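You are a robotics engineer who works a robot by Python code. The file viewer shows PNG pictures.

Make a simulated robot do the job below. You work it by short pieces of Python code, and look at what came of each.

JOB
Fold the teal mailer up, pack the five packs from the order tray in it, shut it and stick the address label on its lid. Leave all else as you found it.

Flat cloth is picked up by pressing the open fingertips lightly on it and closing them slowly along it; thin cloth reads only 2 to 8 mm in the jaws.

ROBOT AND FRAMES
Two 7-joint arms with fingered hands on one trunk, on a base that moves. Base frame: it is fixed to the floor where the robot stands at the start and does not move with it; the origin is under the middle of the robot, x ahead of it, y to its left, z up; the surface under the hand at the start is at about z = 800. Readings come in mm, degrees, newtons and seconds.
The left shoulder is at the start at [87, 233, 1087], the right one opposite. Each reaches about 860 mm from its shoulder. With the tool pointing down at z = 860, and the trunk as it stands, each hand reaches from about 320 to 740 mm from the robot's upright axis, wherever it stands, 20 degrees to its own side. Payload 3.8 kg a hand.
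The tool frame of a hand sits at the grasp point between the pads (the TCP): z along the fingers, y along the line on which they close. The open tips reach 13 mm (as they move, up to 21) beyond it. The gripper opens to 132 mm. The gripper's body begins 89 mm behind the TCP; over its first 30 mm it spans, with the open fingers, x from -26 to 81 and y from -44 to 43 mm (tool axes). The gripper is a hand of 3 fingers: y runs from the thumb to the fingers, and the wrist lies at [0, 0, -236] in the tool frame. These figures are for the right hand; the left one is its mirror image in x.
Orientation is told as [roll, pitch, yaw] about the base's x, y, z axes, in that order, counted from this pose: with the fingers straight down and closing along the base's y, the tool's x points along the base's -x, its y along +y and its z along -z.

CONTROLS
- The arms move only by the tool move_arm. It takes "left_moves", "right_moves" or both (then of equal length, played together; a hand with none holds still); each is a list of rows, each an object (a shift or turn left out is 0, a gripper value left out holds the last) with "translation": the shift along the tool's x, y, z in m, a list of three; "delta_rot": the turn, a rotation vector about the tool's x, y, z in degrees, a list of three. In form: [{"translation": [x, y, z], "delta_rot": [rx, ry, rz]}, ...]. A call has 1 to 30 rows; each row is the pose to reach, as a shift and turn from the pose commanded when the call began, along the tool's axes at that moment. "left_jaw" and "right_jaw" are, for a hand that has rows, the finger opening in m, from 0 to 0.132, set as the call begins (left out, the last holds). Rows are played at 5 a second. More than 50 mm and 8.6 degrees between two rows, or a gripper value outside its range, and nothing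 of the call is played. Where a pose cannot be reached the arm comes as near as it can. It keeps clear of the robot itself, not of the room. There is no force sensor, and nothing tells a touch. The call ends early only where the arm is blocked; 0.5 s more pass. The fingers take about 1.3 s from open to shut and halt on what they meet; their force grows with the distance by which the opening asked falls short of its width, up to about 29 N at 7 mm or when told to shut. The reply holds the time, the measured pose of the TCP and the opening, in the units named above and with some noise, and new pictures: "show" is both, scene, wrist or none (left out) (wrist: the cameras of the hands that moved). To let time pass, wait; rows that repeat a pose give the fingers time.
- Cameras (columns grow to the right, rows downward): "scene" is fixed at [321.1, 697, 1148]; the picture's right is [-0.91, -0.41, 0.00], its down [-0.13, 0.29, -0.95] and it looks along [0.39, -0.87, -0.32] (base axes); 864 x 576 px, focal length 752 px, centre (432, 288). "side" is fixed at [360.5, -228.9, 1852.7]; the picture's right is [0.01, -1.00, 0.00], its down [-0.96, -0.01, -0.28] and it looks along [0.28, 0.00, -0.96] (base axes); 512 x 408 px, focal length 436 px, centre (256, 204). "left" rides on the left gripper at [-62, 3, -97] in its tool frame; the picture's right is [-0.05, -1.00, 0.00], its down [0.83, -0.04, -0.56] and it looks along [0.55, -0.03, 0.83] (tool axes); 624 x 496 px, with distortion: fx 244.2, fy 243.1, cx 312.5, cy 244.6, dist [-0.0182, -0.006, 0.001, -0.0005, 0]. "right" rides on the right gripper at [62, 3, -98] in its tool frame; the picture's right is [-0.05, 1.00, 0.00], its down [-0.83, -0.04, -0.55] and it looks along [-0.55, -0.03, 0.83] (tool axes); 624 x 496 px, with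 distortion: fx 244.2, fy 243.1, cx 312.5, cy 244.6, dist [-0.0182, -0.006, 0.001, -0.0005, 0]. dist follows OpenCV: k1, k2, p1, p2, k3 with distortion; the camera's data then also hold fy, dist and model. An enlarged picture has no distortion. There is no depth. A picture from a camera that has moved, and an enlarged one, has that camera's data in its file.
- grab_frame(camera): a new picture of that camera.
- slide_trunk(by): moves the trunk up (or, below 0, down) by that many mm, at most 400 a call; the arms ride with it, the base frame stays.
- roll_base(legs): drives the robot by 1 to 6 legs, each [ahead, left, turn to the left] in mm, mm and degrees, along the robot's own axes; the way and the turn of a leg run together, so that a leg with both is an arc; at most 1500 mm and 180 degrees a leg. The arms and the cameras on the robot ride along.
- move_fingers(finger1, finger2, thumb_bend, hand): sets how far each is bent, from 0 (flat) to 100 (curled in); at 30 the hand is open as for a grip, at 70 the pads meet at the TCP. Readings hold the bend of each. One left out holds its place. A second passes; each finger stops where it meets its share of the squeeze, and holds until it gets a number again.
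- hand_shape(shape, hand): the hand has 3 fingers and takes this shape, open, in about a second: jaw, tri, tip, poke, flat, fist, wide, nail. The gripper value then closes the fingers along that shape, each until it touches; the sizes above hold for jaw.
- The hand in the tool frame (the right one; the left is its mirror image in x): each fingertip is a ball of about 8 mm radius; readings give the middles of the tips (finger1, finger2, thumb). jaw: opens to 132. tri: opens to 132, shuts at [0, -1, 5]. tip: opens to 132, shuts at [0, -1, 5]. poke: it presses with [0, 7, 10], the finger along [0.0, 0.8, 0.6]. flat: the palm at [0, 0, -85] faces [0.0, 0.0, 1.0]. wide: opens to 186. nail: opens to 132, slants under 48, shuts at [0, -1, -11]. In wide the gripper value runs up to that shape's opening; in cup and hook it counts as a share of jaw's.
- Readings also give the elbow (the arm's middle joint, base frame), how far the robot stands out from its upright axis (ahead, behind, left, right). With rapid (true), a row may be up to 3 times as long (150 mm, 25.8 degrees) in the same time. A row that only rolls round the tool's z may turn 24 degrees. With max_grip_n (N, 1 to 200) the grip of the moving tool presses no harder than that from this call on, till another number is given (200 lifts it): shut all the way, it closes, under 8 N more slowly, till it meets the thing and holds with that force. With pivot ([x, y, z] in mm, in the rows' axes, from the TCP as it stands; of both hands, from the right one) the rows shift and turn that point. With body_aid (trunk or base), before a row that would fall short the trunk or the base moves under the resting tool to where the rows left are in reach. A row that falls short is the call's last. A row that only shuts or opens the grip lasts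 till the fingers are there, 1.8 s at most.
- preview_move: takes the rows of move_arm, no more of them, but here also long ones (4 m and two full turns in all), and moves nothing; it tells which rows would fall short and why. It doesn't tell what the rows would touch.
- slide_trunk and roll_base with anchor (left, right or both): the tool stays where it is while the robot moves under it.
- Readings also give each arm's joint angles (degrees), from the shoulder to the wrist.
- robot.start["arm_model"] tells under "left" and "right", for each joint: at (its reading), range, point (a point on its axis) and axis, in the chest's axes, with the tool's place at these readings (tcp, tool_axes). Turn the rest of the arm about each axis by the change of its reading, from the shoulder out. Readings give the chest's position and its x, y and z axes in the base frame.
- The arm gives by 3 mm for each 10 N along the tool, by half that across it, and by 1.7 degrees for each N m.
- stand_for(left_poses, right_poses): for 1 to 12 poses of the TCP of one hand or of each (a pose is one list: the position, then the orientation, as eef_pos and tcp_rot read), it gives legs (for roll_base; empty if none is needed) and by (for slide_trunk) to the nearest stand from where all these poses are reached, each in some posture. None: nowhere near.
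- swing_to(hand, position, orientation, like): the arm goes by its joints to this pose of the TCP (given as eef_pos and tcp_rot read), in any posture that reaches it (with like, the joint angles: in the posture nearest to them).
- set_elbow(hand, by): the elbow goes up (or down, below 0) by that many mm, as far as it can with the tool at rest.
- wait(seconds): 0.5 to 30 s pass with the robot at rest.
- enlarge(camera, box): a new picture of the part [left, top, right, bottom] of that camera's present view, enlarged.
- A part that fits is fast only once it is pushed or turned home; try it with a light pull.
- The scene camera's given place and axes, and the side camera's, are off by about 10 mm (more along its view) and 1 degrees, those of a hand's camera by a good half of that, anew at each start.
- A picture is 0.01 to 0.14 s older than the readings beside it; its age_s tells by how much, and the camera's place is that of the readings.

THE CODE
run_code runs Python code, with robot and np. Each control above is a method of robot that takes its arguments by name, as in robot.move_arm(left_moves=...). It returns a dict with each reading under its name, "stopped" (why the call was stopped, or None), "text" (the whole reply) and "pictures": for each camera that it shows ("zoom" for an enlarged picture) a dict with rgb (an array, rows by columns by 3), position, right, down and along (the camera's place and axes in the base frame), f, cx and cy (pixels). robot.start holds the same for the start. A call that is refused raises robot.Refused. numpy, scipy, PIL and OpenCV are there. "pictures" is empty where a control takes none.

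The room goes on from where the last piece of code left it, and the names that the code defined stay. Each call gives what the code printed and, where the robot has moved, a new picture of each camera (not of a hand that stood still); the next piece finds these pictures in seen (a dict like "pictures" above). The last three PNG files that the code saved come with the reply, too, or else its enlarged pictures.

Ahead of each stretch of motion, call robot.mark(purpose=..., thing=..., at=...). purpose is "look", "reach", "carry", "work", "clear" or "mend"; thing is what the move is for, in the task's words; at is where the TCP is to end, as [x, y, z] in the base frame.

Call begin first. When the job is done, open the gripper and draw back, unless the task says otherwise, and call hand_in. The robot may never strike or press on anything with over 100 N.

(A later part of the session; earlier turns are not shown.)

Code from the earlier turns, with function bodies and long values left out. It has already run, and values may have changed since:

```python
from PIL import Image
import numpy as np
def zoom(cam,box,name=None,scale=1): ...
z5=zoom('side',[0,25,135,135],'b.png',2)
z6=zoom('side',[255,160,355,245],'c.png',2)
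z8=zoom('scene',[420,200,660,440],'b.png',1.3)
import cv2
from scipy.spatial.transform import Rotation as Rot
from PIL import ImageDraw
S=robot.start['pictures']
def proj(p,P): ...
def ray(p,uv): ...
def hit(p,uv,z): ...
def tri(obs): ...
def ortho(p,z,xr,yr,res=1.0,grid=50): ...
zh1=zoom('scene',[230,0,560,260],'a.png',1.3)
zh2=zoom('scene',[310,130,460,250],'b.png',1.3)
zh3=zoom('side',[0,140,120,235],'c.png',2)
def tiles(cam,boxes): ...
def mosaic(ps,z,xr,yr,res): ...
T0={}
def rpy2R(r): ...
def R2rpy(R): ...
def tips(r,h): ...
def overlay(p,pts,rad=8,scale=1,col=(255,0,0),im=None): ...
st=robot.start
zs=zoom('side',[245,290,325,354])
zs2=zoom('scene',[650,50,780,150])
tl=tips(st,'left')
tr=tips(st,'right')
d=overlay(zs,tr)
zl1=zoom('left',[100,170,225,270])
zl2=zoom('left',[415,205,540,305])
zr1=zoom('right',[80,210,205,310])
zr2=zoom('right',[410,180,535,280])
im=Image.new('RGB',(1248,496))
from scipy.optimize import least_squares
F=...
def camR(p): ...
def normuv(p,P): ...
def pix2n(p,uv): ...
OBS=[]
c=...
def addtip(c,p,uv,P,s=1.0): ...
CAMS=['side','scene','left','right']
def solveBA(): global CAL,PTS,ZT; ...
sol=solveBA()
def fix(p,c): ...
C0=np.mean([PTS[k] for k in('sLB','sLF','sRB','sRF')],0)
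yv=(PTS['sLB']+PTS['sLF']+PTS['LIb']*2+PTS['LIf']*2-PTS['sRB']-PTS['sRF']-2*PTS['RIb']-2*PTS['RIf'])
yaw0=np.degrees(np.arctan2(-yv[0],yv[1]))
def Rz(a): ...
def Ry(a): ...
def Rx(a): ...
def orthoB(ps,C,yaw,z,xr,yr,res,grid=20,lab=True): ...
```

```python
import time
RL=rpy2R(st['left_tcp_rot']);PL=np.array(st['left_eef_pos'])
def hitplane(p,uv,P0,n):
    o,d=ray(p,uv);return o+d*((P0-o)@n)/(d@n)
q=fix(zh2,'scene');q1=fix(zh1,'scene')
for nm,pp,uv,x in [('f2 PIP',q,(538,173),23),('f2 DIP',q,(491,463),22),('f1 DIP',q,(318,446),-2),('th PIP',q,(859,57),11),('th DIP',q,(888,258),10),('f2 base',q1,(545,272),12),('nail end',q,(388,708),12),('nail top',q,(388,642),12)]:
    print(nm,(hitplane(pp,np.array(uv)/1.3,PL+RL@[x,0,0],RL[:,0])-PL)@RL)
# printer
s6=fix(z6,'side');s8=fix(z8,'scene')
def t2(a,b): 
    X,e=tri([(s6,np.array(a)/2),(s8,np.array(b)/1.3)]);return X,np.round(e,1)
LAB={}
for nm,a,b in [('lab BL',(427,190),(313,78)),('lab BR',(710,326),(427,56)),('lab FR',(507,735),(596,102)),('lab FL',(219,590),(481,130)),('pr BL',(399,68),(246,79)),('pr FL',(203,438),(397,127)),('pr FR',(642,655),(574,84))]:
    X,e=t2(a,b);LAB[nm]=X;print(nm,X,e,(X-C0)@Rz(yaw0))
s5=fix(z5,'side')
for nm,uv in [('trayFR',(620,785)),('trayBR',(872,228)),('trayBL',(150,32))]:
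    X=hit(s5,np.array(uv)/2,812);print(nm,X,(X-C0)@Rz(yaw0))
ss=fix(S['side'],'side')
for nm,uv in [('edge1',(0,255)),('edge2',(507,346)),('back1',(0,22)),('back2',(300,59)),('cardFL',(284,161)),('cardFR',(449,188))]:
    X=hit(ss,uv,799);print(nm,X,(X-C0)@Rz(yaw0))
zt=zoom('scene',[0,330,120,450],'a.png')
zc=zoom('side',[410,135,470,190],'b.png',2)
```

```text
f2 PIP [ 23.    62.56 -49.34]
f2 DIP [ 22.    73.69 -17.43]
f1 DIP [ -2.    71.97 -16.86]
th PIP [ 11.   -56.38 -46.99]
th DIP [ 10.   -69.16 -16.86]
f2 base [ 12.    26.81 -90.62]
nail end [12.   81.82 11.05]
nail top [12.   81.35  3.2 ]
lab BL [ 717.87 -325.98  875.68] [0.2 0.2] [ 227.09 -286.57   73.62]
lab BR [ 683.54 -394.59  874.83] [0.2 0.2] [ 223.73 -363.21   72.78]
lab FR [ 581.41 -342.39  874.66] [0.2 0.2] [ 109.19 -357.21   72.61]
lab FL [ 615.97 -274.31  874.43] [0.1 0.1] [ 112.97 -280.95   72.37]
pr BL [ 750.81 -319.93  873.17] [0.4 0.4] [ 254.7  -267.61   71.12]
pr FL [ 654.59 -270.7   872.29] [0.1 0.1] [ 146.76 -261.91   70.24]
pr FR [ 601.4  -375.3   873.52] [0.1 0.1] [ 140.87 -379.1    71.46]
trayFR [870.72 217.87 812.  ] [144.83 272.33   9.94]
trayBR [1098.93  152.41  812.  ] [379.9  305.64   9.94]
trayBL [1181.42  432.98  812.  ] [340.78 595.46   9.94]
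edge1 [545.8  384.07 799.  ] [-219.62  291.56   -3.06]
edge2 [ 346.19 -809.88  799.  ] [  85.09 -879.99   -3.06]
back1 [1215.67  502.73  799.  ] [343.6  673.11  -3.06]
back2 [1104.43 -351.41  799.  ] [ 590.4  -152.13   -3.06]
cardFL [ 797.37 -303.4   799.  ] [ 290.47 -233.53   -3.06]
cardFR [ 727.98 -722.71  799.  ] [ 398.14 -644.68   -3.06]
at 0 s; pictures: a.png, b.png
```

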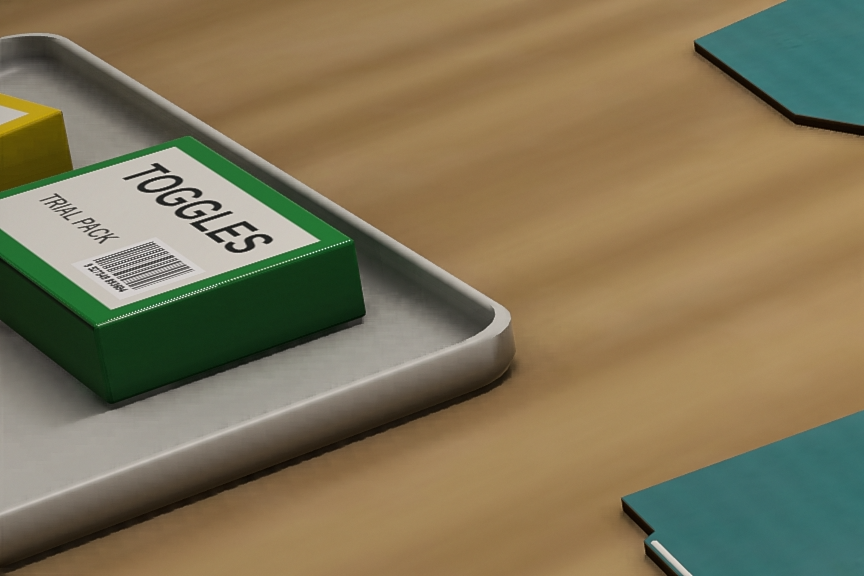

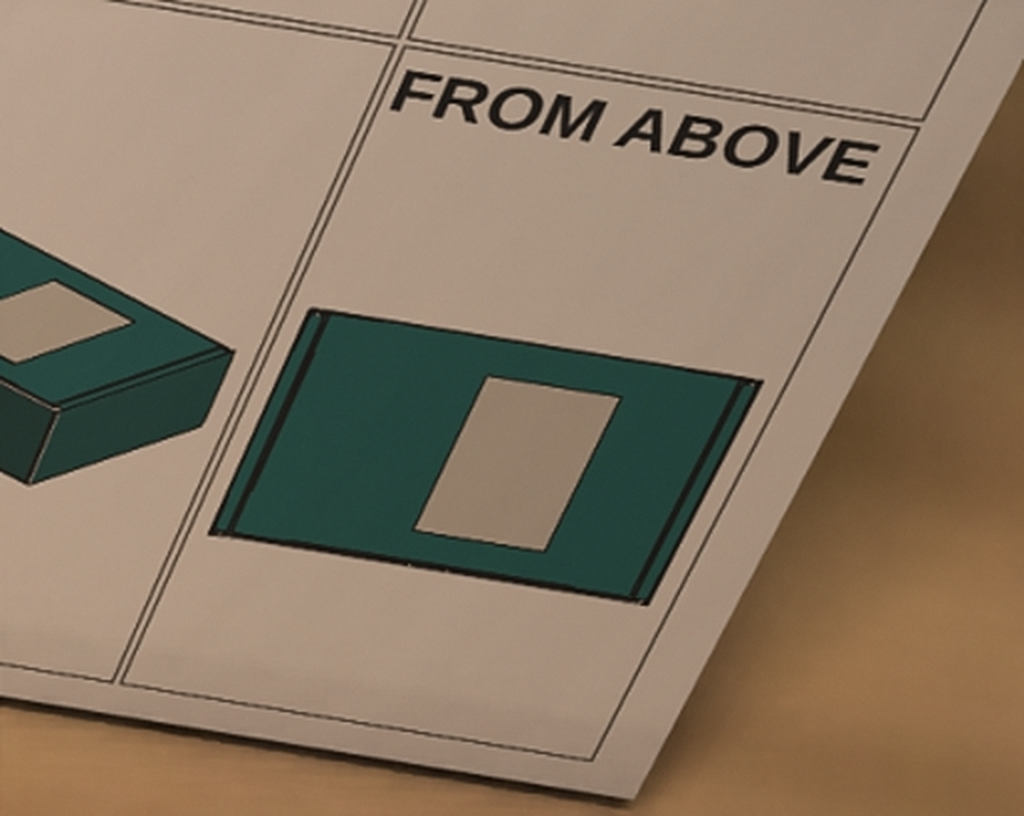

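```python
lib=r'''
from scipy.spatial.transform import Slerp
from scipy.ndimage import gaussian_filter1d
AM=robot.start['arm_model']
def unit(v): v=np.asarray(v,float);return v/np.linalg.norm(v)
def rv(a,deg): return Rot.from_rotvec(unit(a)*np.radians(deg)).as_matrix()
def ang(Ra,Rb): return np.degrees(np.linalg.norm(Rot.from_matrix(Ra.T@Rb).as_rotvec()))
def frame(z,y):
    z=unit(z);y=np.asarray(y,float);y=unit(y-z*(y@z));return np.stack([np.cross(y,z),y,z],1)
def meas(r,h): return np.array(r[h+'_eef_pos'],float),rpy2R(r[h+'_tcp_rot'])
def chest(r): return np.array(r['chest position'],float),np.array(r['chest axes'],float).T
def fk(h,q,ch):
    m=AM[h];R=np.eye(3);t=np.zeros(3);pts=[];axs=[]
    for i in range(7):
        a=unit(m['axis'][i]);p=np.array(m['point'][i])
        pts.append(R@p+t);axs.append(R@a)
        Ri=rv(a,q[i]-m['at'][i]);t=t+R@(p-Ri@p);R=R@Ri
    P=R@np.array(m['tcp'])+t;Rt=R@np.array(m['tool_axes']).T
    c,Rc=ch
    return Rc@P+c,Rc@Rt,np.array(pts)@Rc.T+c,np.array(axs)@Rc.T
def ik(h,pose,q0,ch,it=60):
    q=np.array(q0,float);rg=np.array(AM[h]['range']);lo=rg[:,0]+3;hi=rg[:,1]-3
    for k in range(it):
        P,R,pts,axs=fk(h,q,ch)
        e=np.r_[pose[0]-P,200*Rot.from_matrix(pose[1]@R.T).as_rotvec()]
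        if np.linalg.norm(e)<0.3 and k>2: break
        J=np.r_[np.cross(axs,P-pts).T,200*axs.T]
        u=(q-rg.mean(1))/(rg[:,1]-rg[:,0])*2
        W=np.diag(1/(1+20*np.abs(u)**8))
        Ji=W@J.T@np.linalg.inv(J@W@J.T+100*np.eye(6))
        dq=Ji@e+(np.eye(7)-Ji@J)@(-0.05*np.sign(u)*np.abs(u)**5)*(k<it-10)
        dq=np.degrees(dq);dq*=min(1,15/max(1e-9,np.abs(dq).max()))
        q=np.clip(q+dq,lo,hi)
    return q,np.linalg.norm(e),pts
def iktrack(h,poses,q0=None,ch=None,every=3,show=True):
    q=np.array(last[h+'_joint angles'] if q0 is None else q0);ch=ch or chest(last);worst=0
    for i,p in enumerate(poses):
        q,e,pts=ik(h,p,q,ch);worst=max(worst,e)
        if show and(i%every==0 or i==len(poses)-1 or e>2): print(h[0],i,q.round(0),'err %.1f'%e,'elbow',pts[3].round(0),'wrist',pts[5].round(0))
    return q,worst
# ---- paths
def lerp(a,b,t): return a[0]+(b[0]-a[0])*t, a[1]@Rot.from_rotvec(Rot.from_matrix(a[1].T@b[1]).as_rotvec()*t).as_matrix()
def path(wps,mm=40,deg=7.5,smooth=0.8,ease=True,n=None):
    """wps: poses (first = start); mm may be a list per segment. Returns rows (start left out)."""
    k=len(wps)-1;mms=np.broadcast_to(mm,k);dgs=np.broadcast_to(deg,k)
    T=[max(np.linalg.norm(wps[i+1][0]-wps[i][0])/mms[i],ang(wps[i][1],wps[i+1][1])/dgs[i],1e-3) for i in range(k)]
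    ts=np.r_[0,np.cumsum(T)];N=int(ts[-1]*20)+2;tt=np.linspace(0,ts[-1],N)
    P=np.stack([np.interp(tt,ts,[w[0][j] for w in wps]) for j in range(3)],1)
    Q=Slerp(ts,Rot.from_matrix([w[1] for w in wps]))(tt).as_quat()
    for i in range(1,N):
        if Q[i]@Q[i-1]<0: Q[i]*=-1
    if smooth and k>1:
        s=smooth*20;m=min(int(4*s),N-1)
        def sm(A):
            E=np.r_[2*A[0]-A[m:0:-1],A,2*A[-1]-A[-2:-m-2:-1]];return gaussian_filter1d(E,s,axis=0,mode='nearest')[m:m+N]
        P2=sm(P);Q2=sm(Q);P2[-1]=P[-1];Q2[-1]=Q[-1];P,Q=P2,Q2
    nn=n or int(np.ceil(ts[-1]+(1.0 if ease else 0)-1e-6));nn=max(nn,1)
    w=np.ones(nn)
    if ease and nn>2: w[0]=w[-1]=0.5
    u=np.cumsum(w)/w.sum()*(N-1);out=[]
    for x in u:
        i=min(int(x),N-2);f=x-i
        out.append((P[i]*(1-f)+P[i+1]*f,Rot.from_quat(Q[i]*(1-f)+Q[i+1]*f).as_matrix()))
    return out
def rows(h,poses,base=None):
    P0,Rr=base or CMD[h]
    return [dict(translation=list(map(float,Rr.T@(p-P0)/1000)),delta_rot=list(map(float,np.degrees(Rot.from_matrix(Rr.T@R).as_rotvec())))) for p,R in poses]
def upd(r):
    global last
    last=r
    return r
def report(r=None):
    r=r or last
    print('t',r['t'],'stopped',r['stopped'])
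    for h in('left','right'):
        P,R=meas(r,h)
        print(' ',h,P.round(1),'box',toB(P).round(1),'err',(P-CMD[h][0]).round(1),'%.1f deg'%ang(R,CMD[h][1]),'w',r[h+'_grip_width'],'q',np.round(r[h+'_joint angles']))
def sync(h=None):
    for k in([h] if h else('left','right')): CMD[k]=meas(last,k)
def play(L=None,R=None,lj=None,rj=None,**kw):
    n=max(len(L or []),len(R or []))
    if L: L=list(L)+[L[-1]]*(n-len(L))
    if R: R=list(R)+[R[-1]]*(n-len(R))
    for h,ps in(('left',L),('right',R)):
        if ps:
            pr=CMD[h]
            for i,p in enumerate(ps):
                assert np.linalg.norm(p[0]-pr[0])<49.5 and ang(p[1],pr[1])<(24 if abs((p[1][:,2]@pr[1][:,2]))>0.99999 else 8.55),(h,i,np.linalg.norm(p[0]-pr[0]),ang(p[1],pr[1]))
                pr=p
    nc=int(np.ceil(n/30));sz=int(np.ceil(n/nc))
    for i in range(0,n,sz):
        a=dict(kw)
        if L:
            a['left_moves']=rows('left',L[i:i+sz])
            if lj is not None and i==0:a['left_jaw']=lj/1000
        if R:
            a['right_moves']=rows('right',R[i:i+sz])
            if rj is not None and i==0:a['right_jaw']=rj/1000
        r=upd(robot.move_arm(**a))
        if L: CMD['left']=L[i:i+sz][-1]
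        if R: CMD['right']=R[i:i+sz][-1]
        if r['stopped']:
            print('STOPPED',r['text']);raise RuntimeError('stopped: '+str(r['stopped']))
    return r
def preview(L=None,R=None):
    n=max(len(L or []),len(R or []));a={}
    idx=np.unique(np.round(np.linspace(0,n-1,min(n,30))).astype(int))
    for h,ps in(('left',L),('right',R)):
        if ps: a[h+'_moves']=rows(h,[ps[min(i,len(ps)-1)] for i in idx])
    t=robot.preview_move(**a)['text'];print(t[:900]);return t
# ---- box frame (z=0 at the table)
def toB(P): return (np.asarray(P,float)-BOX['C'])@Rz(BOX['yaw'])
def toW(p): return np.asarray(p,float)@Rz(BOX['yaw']).T+BOX['C']
def poseB(p,z,y,at=(0,0,0)):
    R=Rz(BOX['yaw'])@frame(z,y);return toW(p)-R@np.asarray(at,float),R
def dirB(tilt,az):
    t,a=np.radians([tilt,az]);return np.array([np.sin(t)*np.cos(a),np.sin(t)*np.sin(a),-np.cos(t)])
def mark(purpose,thing,pose): robot.mark(purpose=purpose,thing=thing,at=[float(round(v,1)) for v in pose[0]])
# ---- box model
def panels(A):
    g=lambda k:A.get(k,0);out={}
    def hinge(T,p,ax,a):
        R,t=T;Ri=rv(ax,a);p=np.array([p[0],p[1],0.]);return R@Ri,t+R@(p-Ri@p)
    T0=(np.eye(3),np.array([0,0,1.5]))
    if g('tilt'): T0=hinge(T0,(g('tiltx'),0),(0,-1,0),g('tilt'))
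    def add(n,T,poly): out[n]=np.c_[np.array(poly,float),np.zeros(len(poly))]@T[0].T+T[1]
    rect=lambda x0,x1,y0,y1:[(x0,y0),(x1,y0),(x1,y1),(x0,y1)]
    add('base',T0,rect(-82,82,-126,126))
    TF=hinge(T0,(-82,0),(0,1,0),g('F'));add('F',TF,rect(-157,-82,-123,123))
    TB=hinge(T0,(82,0),(0,-1,0),g('B'));add('B',TB,rect(82,157.5,-123,123))
    TL=hinge(TB,(157.5,0),(0,-1,0),g('lid'));add('lid',TL,rect(157.5,317.5,-115.5,115.5))
    TT=hinge(TL,(317.5,0),(0,-1,0),g('tuck'));add('tuck',TT,[(317.5,-110.5),(366,-110.5),(381,-104),(387.5,-89),(387.5,89),(381,104),(366,110.5),(317.5,110.5)])
    for s,n in((1,'L'),(-1,'R')):
        for T,sx,w in((TF,-1,'F'),(TB,1,'B')):
            add('e'+w+n,hinge(T,(0,s*123),(s,0,0),g('e'+w+n)),[(sx*x,s*y) for x,y in[(85,123),(85,196),(89,200.5),(139,200.5),(152,175),(155,123)]])
        add('w'+n,hinge(TL,(0,s*115.5),(s,0,0),g('w'+n)),[(x,s*y) for x,y in[(160,115.5),(162,127),(169,139),(192,160),(228,181),(288,181),(311,115.5)]])
        T1=hinge(T0,(0,s*126),(s,0,0),g('S'+n));add('S'+n,T1,rect(-83,83,s*126,s*201.3))
        T2=hinge(T1,(0,s*201.3),(s,0,0),g('I'+n)/2);T3=hinge(T2,(0,s*208),(s,0,0),g('I'+n)/2)
        add('I'+n,T3,[(-79,s*208),(-76,s*281.3),(76,s*281.3),(79,s*208)])
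    return out
def drawbox(p,A,im=None,scale=1,col=(255,255,0),only=None):
    if im is None:
        im=Image.fromarray(p['rgb'])
        if scale!=1: im=im.resize((int(im.width*scale),int(im.height*scale)),Image.LANCZOS)
    d=ImageDraw.Draw(im)
    for n,poly in panels(A).items():
        if only and n not in only: continue
        W=toW(poly)
        for i in range(len(W)):
            s=np.linspace(W[i],W[(i+1)%len(W)],12);s=s[((s-p['position'])@p['along'])>15]
            if len(s)>1: d.line([tuple(u) for u in proj(p,s)*scale],fill=col)
    return im
def tipz(w): return np.interp(w,[0,30,60,90,110,132],[5,11,13,12,9.5,5])
def handpts(h,w=None,tp=None):
    """spheres (x,y,z,r) and their names, tool frame"""
    m=1 if h=='right' else -1;out=[];nm=[]
    if tp is None: tp=[(12*m,w/2+8,tipz(w)),(-12*m,w/2+8,tipz(w)),(0,-w/2-9,tipz(w)-1)]
    for k,t in enumerate(np.array(tp,float)):
        s=-1 if k==2 else 1;b=np.array([(12*m,-12*m,0)[k],27*s,-90]);dip=t-np.array([0,s*1.5,22]);v=dip-b;D=min(np.linalg.norm(v),85.9)
        a=np.arccos((53**2+D*D-33**2)/(2*53*D));pip=b+53*rv((1,0,0),-s*np.degrees(a))@unit(v)
        for p0,p1,r0,r1,n in((t,dip,8,9,4),(dip,pip,10.5,10.5,5),(pip,b,12,12,6)):
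            for f in np.linspace(0,1,n,endpoint=False): out.append(np.r_[p0+(p1-p0)*f,r0+(r1-r0)*f]);nm.append(('f1','f2','th')[k]+('tip' if p0 is t and f==0 else ''))
    for z in(-112,-135):
        for y in(-18,0,18): out.append([0,y,z,29]);nm.append('palm')
    for z in(-170,-200): out.append([0,0,z,40]);nm.append('flange')
    out.append([0,0,-236,50]);nm.append('wrist')
    out+=[[68*m,3,-110,19],[45*m,3,-115,12],[-38*m,0,-120,17]];nm+=['cam','cam','cam2']
    return np.array(out,float),nm
def polydist(P,poly):
    n=unit(np.cross(poly[1]-poly[0],poly[2]-poly[1]));d=(P-poly[0])@n;ins=np.ones(len(P),bool);best=np.full(len(P),1e9)
    for i in range(len(poly)):
        a,b=poly[i],poly[(i+1)%len(poly)];e=b-a
        ins&=(np.cross(e,P-a)@n)>=0
        t=np.clip((P-a)@e/(e@e),0,1);best=np.minimum(best,np.linalg.norm(P-a-t[:,None]*e,axis=1))
    return np.where(ins,np.abs(d),best)-1.5
def boxdist(P,C,yaw,half): 
    q=np.abs((P-C)@Rz(yaw))-half;return np.linalg.norm(np.maximum(q,0),axis=1)+np.minimum(q.max(1),0)
TEDGE=np.array([545.8,384.1,799.]);TYAW=-9.49
FIX={'table':(TEDGE+Rz(TYAW)@[340,0,-15],TYAW,np.array([340,1300,15])),'printer':(np.array([667.,-343,837]),-26.7,np.array([72,61,38])),'tray':(np.array([1026.,326,805]),-16.2,np.array([122,149,8]))}
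CARD=np.array([[797,-303,799],[728,-723,799],[880,-750,1000],[950,-330,1000.]])
def clear(h,pose,A,w=None,tp=None,lim=12,other=None):
    S_,nm=handpts(h,w,tp);W=S_[:,:3]@pose[1].T+pose[0];B=toB(W);res=[]
    ds={n:polydist(B,poly) for n,poly in panels(A).items()} if A is not None else {}
    for n,(C,y,hf) in FIX.items(): ds[n]=boxdist(W,C,y,hf)
    ds['card']=polydist(W,CARD)
    if other is not None:
        S2,_=handpts('left' if h=='right' else 'right',other[1]);W2=S2[:,:3]@other[0][1].T+other[0][0]
        ds['other']=(np.linalg.norm(W[:,None]-W2[None],axis=2)-S2[None,:,3]).min(1)
    for n,d in ds.items():
        d=d-S_[:,3];i=d.argmin()
        if d[i]<(lim if n not in('other','card','printer') else 35): res.append('%s:%s %.0f'%(n,nm[i],d[i]))
    return res
def snap(cam,box=None):
    if box is None: p=robot.grab_frame(camera=cam)['pictures'][cam]
    else: p=zoom(cam,box)
    return fix(p,cam)
def pair(ims,name,cols=2):
    w=max(i.width for i in ims);h=max(i.height for i in ims);nr=int(np.ceil(len(ims)/cols))
    o=Image.new('RGB',(w*cols,h*nr))
    for k,i in enumerate(ims): o.paste(i,(w*(k%cols),h*(k//cols)))
    o.save(name)
def save(p,name,scale=1):
    im=Image.fromarray(p['rgb'])
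    if scale!=1: im=im.resize((int(im.width*scale),int(im.height*scale)),Image.LANCZOS)
    im.save(name)
'''
exec(lib)
last=robot.start
CMD={};sync()
CMD['left']=(CMD['left'][0],rpy2R([0,0,0]))
BOX=dict(C=np.array([C0[0],C0[1],799.]),yaw=yaw0)
for h in('left','right'):
    P,R,pts,_=fk(h,last[h+'_joint angles'],chest(last));print(P,ang(R,CMD[h][1]),pts[3])
drawbox(fix(S['scene'],'scene'),{}).save('a.png')
print(np.linalg.norm(pts[3]-pts[1]),np.linalg.norm(pts[5]-pts[3]))
```

```text
[ 587.97  157.81 1018.51] 0.09125430458146812 [ 369.07  352.16 1194.3 ]
[ 388.7  -326.81 1062.3 ] 0.08267543908602618 [ 138.9  -488.12 1261.7 ]
323.7746351817515 299.14208923330824
at 0 s; pictures: a.png
```

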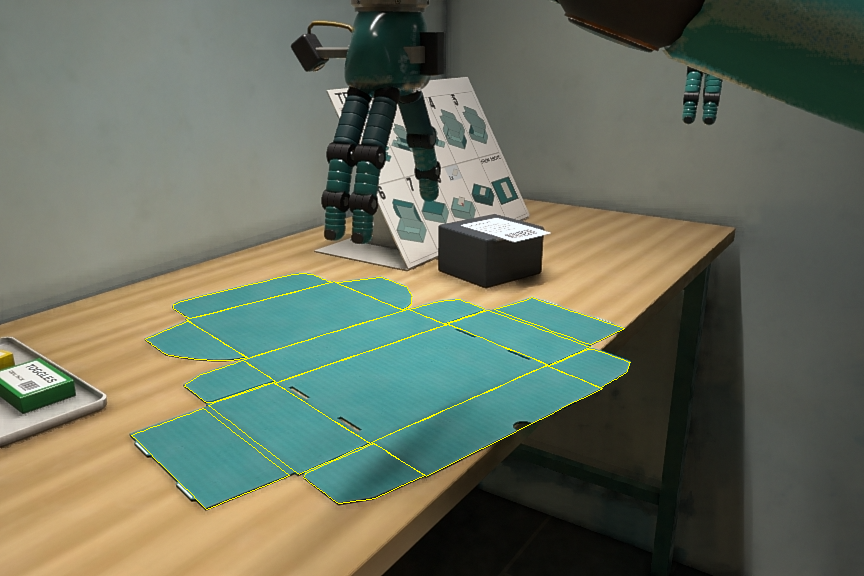

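```python
def mind(h,pose,A,names,w=None,tp=None):
    S_,nm=handpts(h,w,tp);B=toB(S_[:,:3]@pose[1].T+pose[0]);ps=panels(A)
    return min((polydist(B,ps[n])-S_[:,3]).min() for n in names)
def touch(h,f,A,names,w=None,tp=None,lo=-60,hi=40,gap=0):
    """f(s)->pose; first s from lo upward at which the hand touches"""
    for s in np.arange(lo,hi,0.5):
        if mind(h,f(s),A,names,w,tp)<=gap: return s
    return None
Lhold=poseB((15,50,3+8+tipz(100)-3),(0,0,-1),(0,1,0))
Lpre=(Lhold[0]+[0,0,25],Lhold[1])
def Rf(a,rho,tilt,az,Y=-78):
    p=(-82-rho*np.cos(np.radians(a)),Y,1.5+rho*np.sin(np.radians(a)))
    return poseB(p,dirB(tilt,az),(-np.sin(np.radians(az)),np.cos(np.radians(az)),0),at=(0,0,5))
arc=[]
for th in range(0,131,10):
    tilt=np.interp(th,[0,130],[56,45]);rho=np.interp(th,[0,40,130],[68,62,60])
    s=touch('right',lambda s:Rf(th+s,rho,tilt,35),dict(F=th),['F'],w=0)
    arc.append(Rf(th+s,rho,tilt,35));print(th,s,toB(arc[-1][0]),clear('right',arc[-1],dict(F=th),0,other=(Lhold,100)))
Rlow=(arc[0][0]+[0,0,-10],arc[0][1]);Rout=(Rlow[0]+Rz(yaw0)@[-38,-10,4],Rlow[1])
print(clear('right',Rlow,{},0),clear('right',Rout,{},0))
Rmid=(Rout[0]+[-10,-50,70],lerp(CMD['right'],Rout,0.8)[1])
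pR=path([CMD['right'],Rmid,Rout,Rlow],mm=[42,30,15])
pL=path([CMD['left'],Lpre,Lhold],mm=[30,7])
for p in pR[::2]: print(toB(p[0]),clear('right',p,{},0))
iktrack('right',pR+arc);iktrack('left',pL)
preview(pL,pR+arc)
```

```text
0 -39.0 [-138.24  -80.38  -38.5 ] ['F:th -0', 'eFR:th -4', 'table:f2tip -0']
10 -35.0 [-145.63  -80.35  -23.75] ['F:th -0', 'eFR:th -1', 'table:f2tip 7']
20 -31.5 [-149.02  -80.33   -8.54] ['F:th -0', 'eFR:th -0', 'table:f2tip 10']
30 -29.0 [-148.78  -80.3     5.59] ['F:th -0', 'eFR:th -0', 'table:thtip 11']
40 -26.0 [-145.41  -80.28   19.53] ['F:th -0', 'eFR:th 0']
50 -20.0 [-138.72  -80.25   35.48] ['F:th -0', 'eFR:th 1']
60 -14.5 [-128.32  -80.23   48.56] ['F:f2tip -0', 'eFR:th 3']
70 -13.0 [-118.55  -80.2    56.15] ['F:f2tip -0', 'eFR:th 5']
80 -13.0 [-108.98  -80.17   61.02] ['F:thtip -0', 'eFR:th 8']
90 -13.0 [-98.76 -80.14  64.15] ['F:thtip -0', 'eFR:th 11']
100 -13.0 [-88.2  -80.12  65.46] ['F:thtip -0']
110 -12.5 [-77.09 -80.09  64.86] ['F:thtip -0']
120 -12.5 [-66.83 -80.06  62.42] ['F:thtip -0']
130 -12.0 [-56.73 -80.03  58.01] ['F:thtip -0']
['F:th 7', 'eFR:th 4', 'table:f2tip 6'] []
[ -77.71 -407.46  249.97] []
[ -97.5  -346.83  199.06] []
[-117.3  -286.19  148.15] []
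[-137.09 -225.56   97.24] []
[-156.46 -165.86   46.47] []
[-169.21 -120.76   -2.19] ['F:f2tip -2', 'eFR:thtip -0']
[-169.13  -92.65  -39.65] []
[-145.24  -82.23  -47.74] ['F:th 9', 'eFR:th 8', 'table:f2tip 10']
r 0 [ 23. 128.  26. 114. -51.  89. 130.] err 0.0 elbow [ 140. -490. 1260.] wrist [ 380. -313. 1285.]
r 3 [  9. 134.  36. 133. -67.  62. 153.] err 0.3 elbow [ 167. -462. 1278.] wrist [ 332. -225. 1199.]
r 5 [ -63.  137.  106.  140. -104.   81.  169.] err 30.3 elbow [ 268. -465. 1158.] wrist [ 303. -169. 1137.]
r 6 [ -63.  144.  103.  141. -115.   84.  169.] err 66.4 elbow [ 294. -439. 1150.] wrist [ 290. -142. 1119.]
r 7 [ -63.  144.  101.  141. -125.   88.  169.] err 116.2 elbow [ 294. -439. 1149.] wrist [ 292. -143. 1110.]
r 8 [ -63.  144.  100.  141. -133.   94.  169.] err 184.6 elbow [ 295. -439. 1148.] wrist [ 293. -144. 1104.]
r 9 [ -63.  144.   98.  141. -139.  101.  169.] err 253.6 elbow [ 295. -440. 1148.] wrist [ 293. -144. 1099.]
r 10 [ -63.  144.   98.  141. -144.  108.  169.] err 316.6 elbow [ 295. -440. 1147.] wrist [ 294. -145. 1095.]
r 11 [ -63.  144.   96.  141. -148.  112.  169.] err 363.9 elbow [ 295. -440. 1146.] wrist [ 295. -146. 1088.]
r 12 [ -63.  144.   93.  141. -154.  112.  169.] err 385.3 elbow [ 295. -440. 1145.] wrist [ 296. -149. 1077.]
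r 13 [ -63.  144.   92.  141. -156.  112.  169.] err 391.1 elbow [ 295. -440. 1144.] wrist [ 296. -150. 1072.]
r 14 [ -63.  144.   91.  141. -157.  112.  169.] err 390.5 elbow [ 295. -440. 1144.] wrist [ 296. -151. 1070.]
r 15 [ -63.  144.   91.  140. -157.  112.  169.] err 393.0 elbow [ 295. -440. 1144.] wrist [ 300. -150. 1070.]
r 16 [ -63.  144.   92.  140. -156.  112.  169.] err 384.3 elbow [ 295. -440. 1144.] wrist [ 299. -150. 1074.]
r 17 [ -63.  144.   94.  141. -153.  112.  169.] err 373.2 elbow [ 295. -440. 1145.] wrist [ 295. -148. 1081.]
r 18 [ -63.  144.   96.  141. -151.  111.  169.] err 358.6 elbow [ 295. -440. 1146.] wrist [ 295. -146. 1088.]
r 19 [ -63.  144.   97.  141. -149.  109.  169.] err 339.8 elbow [ 295. -440. 1147.] wrist [ 296. -145. 1093.]
r 20 [ -63.  144.   98.  140. -147.  106.  169.] err 319.9 elbow [ 295. -440. 1147.] wrist [ 301. -145. 1098.]
r 21 [ -63.  144.   99.  138. -145.  103.  169.] err 296.5 elbow [ 295. -439. 1148.] wrist [ 309. -144. 1103.]
r 22 [ -63.  144.   99.  136. -143.   99.  169.] err 273.6 elbow [ 295. -439. 1148.] wrist [ 319. -144. 1107.]
r 23 [ -63.  144.   99.  134. -142.   95.  169.] err 256.6 elbow [ 295. -439. 1148.] wrist [ 330. -145. 1108.]
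r 24 [ -63.  144.   99.  132. -141.   92.  169.] err 242.7 elbow [ 295. -439. 1148.] wrist [ 340. -146. 1109.]
r 25 [ -63.  144.   99.  130. -140.   89.  169.] err 230.5 elbow [ 295. -439. 1148.] wrist [ 351. -148. 1109.]
r 26 [ -63.  144.   98.  128. -139.   86.  169.] err 220.1 elbow [ 295. -440. 1148.] wrist [ 362. -151. 1108.]
r 27 [ -63.  144.   97.  125. -138.   83.  169.] err 211.5 elbow [ 295. -440. 1147.] wrist [ 373. -154. 1106.]
r 28 [ -63.  144.   96.  123. -137.   80.  169.] err 205.3 elbow [ 295. -440. 1147.] wrist [ 384. -158. 1103.]
r 29 [ -63.  144.   95.  121. -137.   78.  169.] err 201.3 elbow [ 295. -440. 1146.] wrist [ 395. -162. 1099.]
l 0 [130.  55. -83.  73. -72.  98. -45.] err 0.1 elbow [ 371.  348. 1194.] wrist [ 591.  152. 1243.]
l 3 [126.  46. -86.  66. -75.  90. -56.] err 0.0 elbow [ 394.  308. 1161.] wrist [ 622.  115. 1171.]
l 6 [121.  35. -88.  51. -77.  85. -70.] err 0.0 elbow [ 410.  253. 1118.] wrist [ 652.   79. 1100.]
l 9 [118.  30. -89.  44. -78.  83. -75.] err 0.0 elbow [ 412.  230. 1095.] wrist [ 661.   68. 1064.]
l 11 [117.  30. -89.  44. -78.  82. -76.] err 0.0 elbow [ 412.  229. 1090.] wrist [ 661.   68. 1054.]
right hand would fall short: row 6, 7, 8, 9, 10, 11, 12, 13, 14, 15, 16, 17, 18, 19, 20, 21, 22, 23, 24, 25, 26, 27, 28, 29, 30 (row 6: joint 2, 7 at its end (1 is at the shoulder); short by 22.0 mm and 3.0 degrees; another posture of the arm reaches the last pose; with body_aid the robot looks for a place from which the rows are in reach)
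left fingertips at the last pose, as now bent (base frame): [[704.0, 130.0, 812.0], [682.0, 140.0, 812.0], [632.0, -1.0, 813.0]]
right fingertips at the last pose, as now bent (base frame): [[523.0, 52.0, 846.0], [539.0, 55.0, 863.0], [559.0, -93.0, 855.0]]
at 0 s; pictures: scene, side
```

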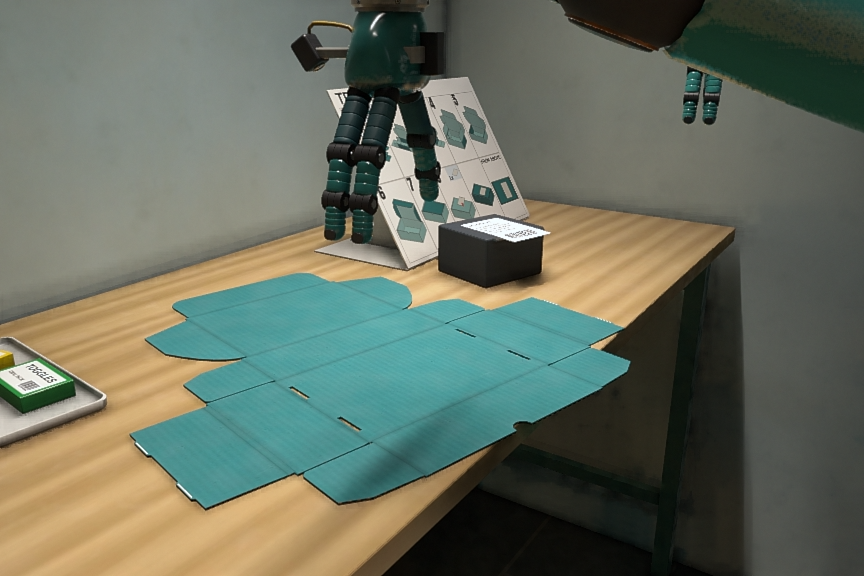

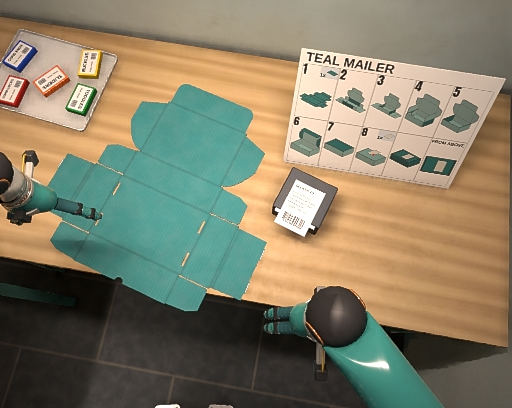

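```python
def ikall(h,pose,ch=None,n=30,seed=0):
    ch=ch or chest(last);rg=np.array(AM[h]['range']);rs=np.random.RandomState(seed);out=[]
    for k in range(n):
        q0=rg[:,0]+(rg[:,1]-rg[:,0])*(0.15+0.7*rs.rand(7))
        q,e,pts=ik(h,pose,q0,ch,it=50)
        if e<1: out.append((np.min(np.minimum(q-rg[:,0],rg[:,1]-q)),q,pts[3]))
    out.sort(key=lambda t:-t[0]);return out
WF=50
def fing(w): return (0,w/2+8,tipz(w))
def thumb(w): return (0,-w/2-9,tipz(w)-1)
def Rf(a,rho,tilt,az,Y=-78):
    p=(-82-rho*np.cos(np.radians(a)),Y,1.5+rho*np.sin(np.radians(a)))
    return poseB(p,dirB(tilt,az),-dirB(tilt+90,az),at=fing(WF))
arc=[]
for th in range(0,131,10):
    tilt=np.interp(th,[0,130],[56,42]);rho=np.interp(th,[0,40,130],[66,60,60])
    s=touch('right',lambda s:Rf(th+s,rho,tilt,25),dict(F=th),['F'],w=WF,lo=-45)
    arc.append(Rf(th+s,rho,tilt,25));print(th,s,toB(arc[-1][0]+arc[-1][1]@fing(WF)),clear('right',arc[-1],dict(F=th),WF,other=(Lhold,100)))
for m,q,e in ikall('right',arc[0])[:12]: print(round(m),q.round(),e.round())
```

```text
0 -45.0 [-128.67  -78.    -45.17] ['base:thtip 7', 'F:thtip -0', 'table:thtip 3']
10 -21.5 [-145.21  -78.    -11.36] ['F:f1 -0', 'table:f1tip 11']
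20 -20.0 [-145.   -78.     1.5] ['F:f1 -0', 'table:f1tip 11']
30 -18.5 [-142.27  -78.     13.76] ['F:f1 -0']
40 -16.5 [-137.02  -78.     25.42] ['F:f1 -0']
50 -13.5 [-130.23  -78.     37.19] ['F:f1 -0']
60 -13.0 [-122.92  -78.     45.38] ['F:f1tip -0']
70 -13.5 [-115.12  -78.     51.53] ['F:f1tip -0']
80 -13.5 [-105.92  -78.     56.52] ['F:f1tip -0']
90 -14.0 [-96.52 -78.    59.72] ['F:f1tip -0']
100 -13.5 [-85.66 -78.    61.39] ['F:f1tip -0']
110 -13.5 [-75.21 -78.    61.11] ['F:f1tip -0']
120 -13.0 [-64.46 -78.    58.88] ['F:f1tip -0']
130 -12.5 [-54.3  -78.    54.72] ['F:f1tip -0']
23 [  41.    2.  -42.  121.  -34.  -92. -138.] [ 162. -207.  754.]
22 [  43.    4.  -43.  121.  -33.  -93. -136.] [ 172. -214.  756.]
17 [ 43.   4. -43. 121. 147.  93.  44.] [ 171. -213.  756.]
17 [ 43.   4. -43. 121. 147.  93.  44.] [ 172. -214.  756.]
17 [ 114.   28. -107.  122.   26.  -98.  -50.] [ 412. -227. 1063.]
16 [ 34.  -7. -37. 120. 141.  84.  32.] [ 117. -169.  751.]
16 [  50.   11.  -49.  121.  -26.  -99. -126.] [ 218. -244.  773.]
15 [ 33.  -8. -36. 120. 140.  83.  31.] [ 109. -162.  752.]
14 [  53.   14.  -52.  121.  -23. -101. -122.] [ 236. -254.  783.]
14 [  54.   14.  -52.  121.  -23. -101. -121.] [ 237. -254.  784.]
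14 [  54.   15.  -53.  121.  -22. -101. -120.] [ 242. -257.  786.]
14 [  55.   15.  -53.  121.  -22. -101. -120.] [ 245. -258.  788.]
at 0 s; pictures: none, as the robot has not moved
```

```python
for tilt,az in[(50,25),(50,45),(55,60),(45,40),(60,70)]:
  for low in('f','t'):
    y=-dirB(tilt+90,az)*(1 if low=='f' else -1)
    p=poseB((-143,-78,-20),dirB(tilt,az),y,at=fing(WF) if low=='f' else thumb(WF))
    o=ikall('right',p,n=20)
    o2=[t for t in o if t[1][5]>0]
    print(tilt,az,low,[(round(m),q.round().tolist(),e.round().tolist()) for m,q,e in o2[:2]])
```

```text
50 25 f [(16, [112.0, 31.0, -96.0, 124.0, -147.0, 99.0, 122.0], [411.0, -246.0, 1059.0]), (15, [111.0, 31.0, -95.0, 124.0, -148.0, 100.0, 121.0], [411.0, -248.0, 1055.0])]
50 25 t [(17, [114.0, 31.0, -98.0, 124.0, -146.0, 98.0, -56.0], [412.0, -243.0, 1069.0]), (8, [36.0, -15.0, -33.0, 122.0, 140.0, 92.0, -157.0], [120.0, -124.0, 766.0])]
50 45 f [(8, [120.0, 40.0, -107.0, 131.0, -156.0, 78.0, 117.0], [407.0, -286.0, 1111.0]), (8, [119.0, 40.0, -107.0, 131.0, -156.0, 78.0, 116.0], [407.0, -287.0, 1110.0])]
50 45 t [(8, [124.0, 39.0, -111.0, 130.0, -156.0, 76.0, -60.0], [407.0, -274.0, 1129.0]), (8, [122.0, 39.0, -110.0, 131.0, -156.0, 77.0, -61.0], [407.0, -278.0, 1123.0])]
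55 60 f []
55 60 t []
45 40 f [(16, [111.0, 40.0, -94.0, 128.0, -148.0, 84.0, 107.0], [406.0, -298.0, 1067.0]), (15, [107.0, 40.0, -90.0, 128.0, -149.0, 86.0, 103.0], [403.0, -304.0, 1049.0])]
45 40 t [(15, [108.0, 40.0, -91.0, 127.0, -149.0, 85.0, -76.0], [404.0, -303.0, 1054.0]), (15, [107.0, 40.0, -90.0, 127.0, -149.0, 86.0, -77.0], [403.0, -304.0, 1049.0])]
60 70 f [(5, [38.0, 21.0, -26.0, 132.0, -159.0, 70.0, 7.0], [170.0, -319.0, 764.0])]
60 70 t [(3, [51.0, 40.0, -42.0, 132.0, -161.0, 61.0, -148.0], [240.0, -393.0, 830.0]), (3, [51.0, 40.0, -42.0, 132.0, -161.0, 61.0, -148.0], [240.0, -393.0, 830.0])]
at 0 s; pictures: none, as the robot has not moved
```

```python
WF=44
for tilt,az,zz in[(30,15,-20),(35,15,-20),(30,15,60)]:
    p=poseB((-143,-78,zz),dirB(tilt,az),-dirB(tilt+90,az),at=fing(WF))
    o=[t for t in ikall('right',p,n=24) if t[1][5]>0]
    print(tilt,az,[(round(m),q.round().tolist(),e.round().tolist()) for m,q,e in o[:3]])
Rpre=poseB((-185,-95,70),dirB(28,15),-dirB(118,15),at=fing(WF))
qn,e,pts=ik('right',Rpre,[115,45,-85,115,-120,100,70],chest(last));print(qn,e,pts[3],Rpre[0],R2rpy(Rpre[1]))
q0=np.array(last['right_joint angles'])
for t in np.linspace(0,1,11):
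    P,R,pts,_=fk('right',q0+(qn-q0)*t,chest(last));print(P.round(),R[:,2].round(2),pts[3].round(),clear('right',(P,R),{},132,other=(CMD['left'],132)))
```

```text
30 15 [(31, [122.0, 33.0, -96.0, 113.0, -118.0, 83.0, 121.0], [410.0, -244.0, 1119.0]), (11, [98.0, 31.0, -71.0, 113.0, -133.0, 104.0, 106.0], [399.0, -266.0, 992.0])]
35 15 [(27, [120.0, 32.0, -96.0, 115.0, -124.0, 88.0, 124.0], [411.0, -238.0, 1107.0]), (11, [101.0, 31.0, -77.0, 115.0, -136.0, 104.0, 111.0], [403.0, -260.0, 1007.0]), (4, [49.0, -19.0, -24.0, 113.0, 142.0, 110.0, 28.0], [171.0, -91.0, 794.0])]
30 15 [(29, [130.0, 38.0, -92.0, 115.0, -107.0, 85.0, 117.0], [399.0, -254.0, 1174.0]), (10, [110.0, 34.0, -69.0, 114.0, -120.0, 105.0, 108.0], [411.0, -264.0, 1066.0])]
[ 119.52   35.49  -76.43  120.48 -109.17  100.24  118.53] 0.25536778092449375 [ 409.53 -257.11 1118.49] [440.37  13.72 893.62] [-28.    -0.    80.93]
[ 389. -327. 1062.] [ 0.  0. -1.] [ 139. -488. 1262.] []
[ 395. -359. 1038.] [ 0.03  0.06 -1.  ] [ 132. -519. 1219.] []
[ 405. -369. 1004.] [ 0.04  0.12 -0.99] [ 140. -540. 1171.] []
[ 420. -356.  968.] [ 0.04  0.17 -0.98] [ 164. -547. 1125.] []
[ 438. -322.  935.] [ 0.02  0.2  -0.98] [ 200. -540. 1085.] []
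[ 454. -272.  910.] [ 0.01  0.2  -0.98] [ 245. -519. 1057.] []
[ 464. -211.  895.] [ 0.02  0.17 -0.99] [ 293. -484. 1043.] []
[ 467. -147.  888.] [ 0.06  0.11 -0.99] [ 339. -438. 1044.] []
[463. -85. 887.] [ 0.15  0.04 -0.99] [ 376. -383. 1058.] []
[453. -31. 889.] [ 0.29 -0.03 -0.96] [ 400. -321. 1085.] []
[440.  14. 894.] [ 0.46 -0.07 -0.88] [ 410. -257. 1118.] []
at 0 s; pictures: none, as the robot has not moved
```

```python
mark('reach',"mailer's front wall",Rpre)
r=upd(robot.swing_to(hand='right',position=Rpre[0].tolist(),orientation=R2rpy(Rpre[1]).tolist(),like=qn.tolist()))
CMD['right']=Rpre
report()
Rout=poseB((-180,-82,5),dirB(35,15),-dirB(125,15),at=fing(WF))
Lhold=poseB((15,50,3+8+tipz(100)-1),(0,0,-1),(0,1,0))
Lpre=(Lhold[0]+[0,0,20],Lhold[1])
pL=path([CMD['left'],Lpre,Lhold],mm=[32,7])
pR=path([CMD['right'],Rout],n=len(pL))
t=preview(pL,pR)
if 'short' not in t:
    mark('reach',"mailer's base (to hold it) and front wall",Lhold)
    r=play(pL,pR,lj=100,rj=WF);report();print(r['text'])
```

```text
Traceback (most recent call last):
  File "code18", line 3, in <module>
    r=upd(robot.swing_to(hand='right',position=Rpre[0].tolist(),orientation=R2rpy(Rpre[1]).tolist(),like=qn.tolist()))
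          ~~~~~~~~~~~~~~^^^^^^^^^^^^^^^^^^^^^^^^^^^^^^^^^^^^^^^^^^^^^^^^^^^^^^^^^^^^^^^^^^^^^^^^^^^^^^^^^^^^^^^^^^^^^
Refused: it found no way there; nothing moved
at 0 s; pictures: scene, side
```

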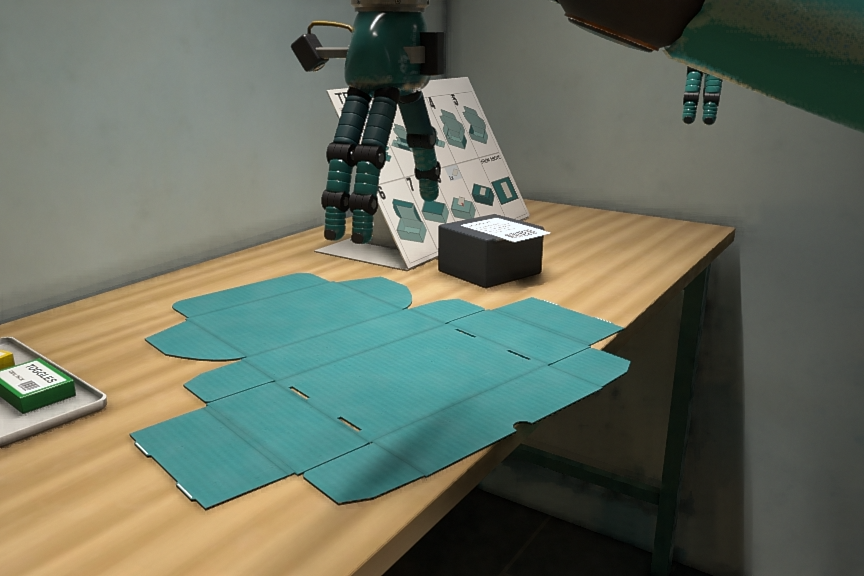

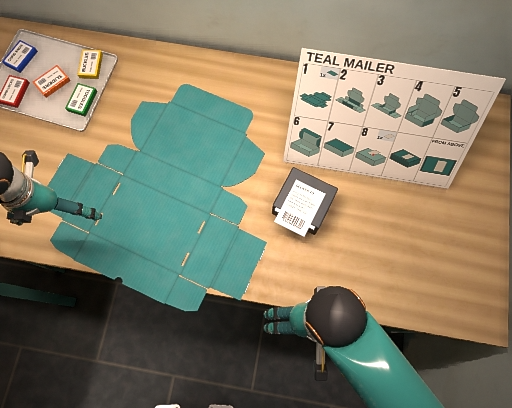

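```python
p=snap('left',[200,200,560,496]);save(p,'a.png',1.5)
for X,Y,Z,tilt,az in[(-185,-95,70,28,15),(-185,-160,70,20,15),(-150,-230,120,10,15)]:
    q=poseB((X,Y,Z),dirB(tilt,az),-dirB(tilt+90,az),at=fing(WF))
    print(q[0]);preview(None,[q])
    print(robot.stand_for(right_poses=[list(map(float,np.r_[q[0],R2rpy(q[1])]))])['text'])
```

```text
[440.37  13.72 893.62]
right hand would fall short: row 1 (row 1: joint 2 at its end (1 is at the shoulder); short by 188.0 mm and 41.0 degrees; another posture of the arm reaches the last pose; with body_aid the robot looks for a place from which the rows are in reach)
right fingertips at the last pose, as now bent (base frame): [[375.0, 13.0, 855.0], [379.0, 37.0, 855.0], [506.0, 4.0, 926.0]]
legs: []
by: 0.0
[417.05 -46.14 890.47]
right hand would fall short: row 1 (row 1: joint 2 at its end (1 is at the shoulder); short by 116.0 mm and 29.0 degrees; another posture of the arm reaches the last pose; with body_aid the robot looks for a place from which the rows are in reach)
right fingertips at the last pose, as now bent (base frame): [[347.0, -46.0, 861.0], [351.0, -22.0, 861.0], [487.0, -56.0, 913.0]]
legs: []
by: 0.0
[ 423.77 -124.86  935.96]
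right hand would fall short: row 1 (row 1: joint 2 at its end (1 is at the shoulder); short by 15.0 mm and 5.0 degrees; another posture of the arm reaches the last pose; with body_aid the robot looks for a place from which the rows are in reach)
right fingertips at the last pose, as now bent (base frame): [[350.0, -124.0, 919.0], [353.0, -100.0, 919.0], [496.0, -135.0, 946.0]]
legs: []
by: 0.0
at 0 s; pictures: scene, side, a.png
```

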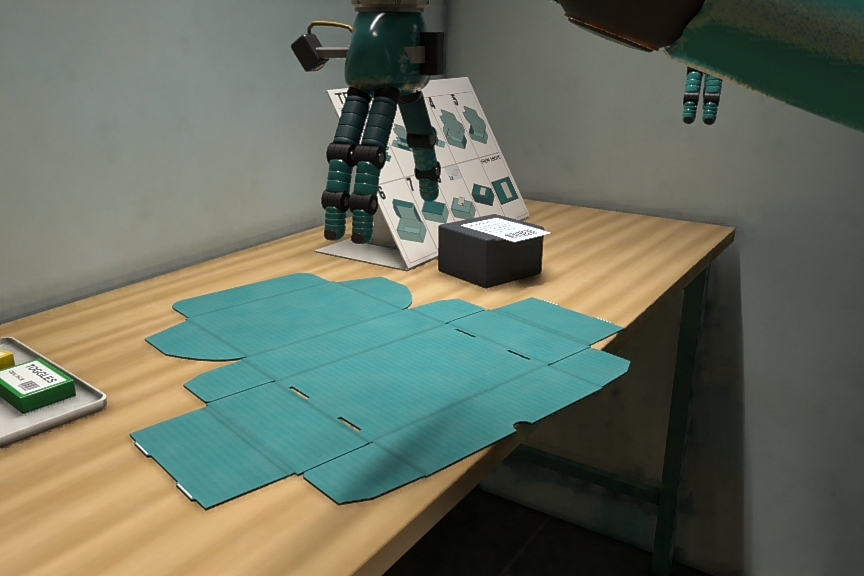

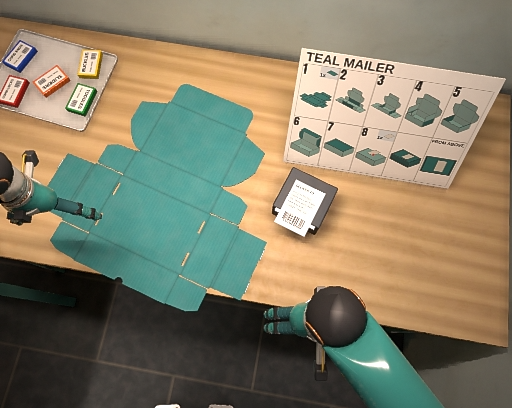

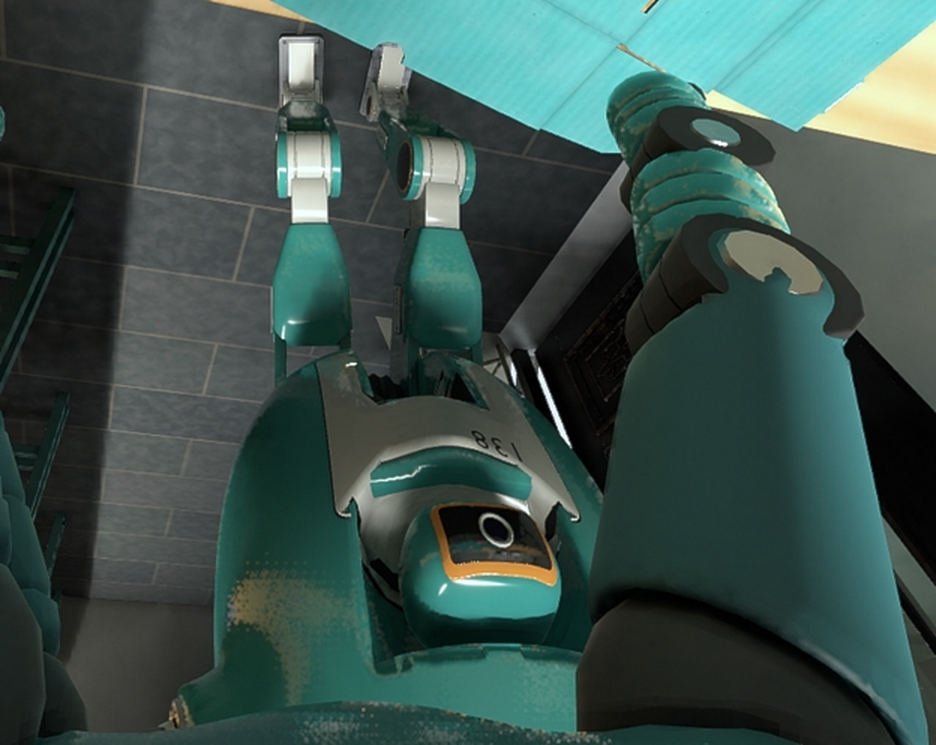

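```python
done=False
for X,Y,Z,tilt,az in[(-185,-130,70,22,15),(-180,-180,90,15,15),(-150,-230,120,10,15)]:
    Rpre=poseB((X,Y,Z),dirB(tilt,az),-dirB(tilt+90,az),at=fing(WF))
    qn,e,pts=ik('right',Rpre,[112,55,-72,118,-90,100,95],chest(last));print(qn,e,pts[3])
    ok=True
    for t in np.linspace(0,1,11):
        P,R,pts,_=fk('right',q0+(qn-q0)*t,chest(last));c=clear('right',(P,R),{},132,other=(CMD['left'],132))
        if c: print(t,c);ok=False
    if not ok: continue
    mark('reach',"mailer's front wall",Rpre)
    try:
        r=upd(robot.swing_to(hand='right',position=Rpre[0].tolist(),orientation=R2rpy(Rpre[1]).tolist(),like=qn.tolist()));done=True;break
    except robot.Refused as ex: print(ex)
if done:
    CMD['right']=Rpre;report();print(r['text'])
```

```text
[ 118.42   42.58  -75.24  124.36 -103.25   96.85  116.14] 0.09957769463449558 [ 403.62 -296.98 1122.91]
t 6.0 stopped None
  left [ 586.3  157.9 1019.1] box [-90.4 101.6 220.1] err [ 0.  -0.1  0. ] 0.0 deg w 131.8 q [130.  56. -80.  73. -73. 100. -43.]
  right [429.8 -18.4 889.9] box [-161.4 -123.2   90.9] err [ 1.3  0.2 -1.4] 0.2 deg w 131.9 q [ 118.   42.  -75.  124. -103.   97.  116.]
t: 6.0
left_eef_pos: [586.3, 157.9, 1019.1]
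left_tcp_rot: [0.0, 0.0, 0.0]
left_grip_width: 131.8
left_shape: jaw
left_bend: [30.0, 30.0, 30.0]
left_fingertips: [[-11.7, 74.0, 5.6], [11.9, 74.1, 5.1], [0.3, -74.9, 4.4]]
left_joint angles: [130.5, 56.1, -80.1, 73.2, -73.0, 100.3, -42.8]
left_elbow: [370.4, 351.2, 1190.2]
right_eef_pos: [429.8, -18.4, 889.9]
right_tcp_rot: [-22.1, 0.1, 81.1]
right_grip_width: 131.9
right_shape: jaw
right_bend: [30.0, 30.0, 30.0]
right_fingertips: [[11.8, 73.4, 4.6], [-11.4, 74.2, 4.9], [-0.1, -75.2, 3.4]]
right_joint angles: [118.4, 42.5, -74.7, 124.3, -103.3, 97.4, 116.0]
right_elbow: [404.1, -296.2, 1120.6]
trunk travel left (down, up): [-375.0, 107.0]
robot x, y, heading: [-1.1, 0.4, 0.2]
stands out: [675.0, 280.0, 422.0, 356.0]
chest position: [41.2, 0.0, 1073.9]
chest axes: [[0.8914, 0.0, -0.4532], [0.0, 1.0, 0.0], [0.4532, 0.0, 0.8914]]
at 6 s; pictures: scene, right, side
```

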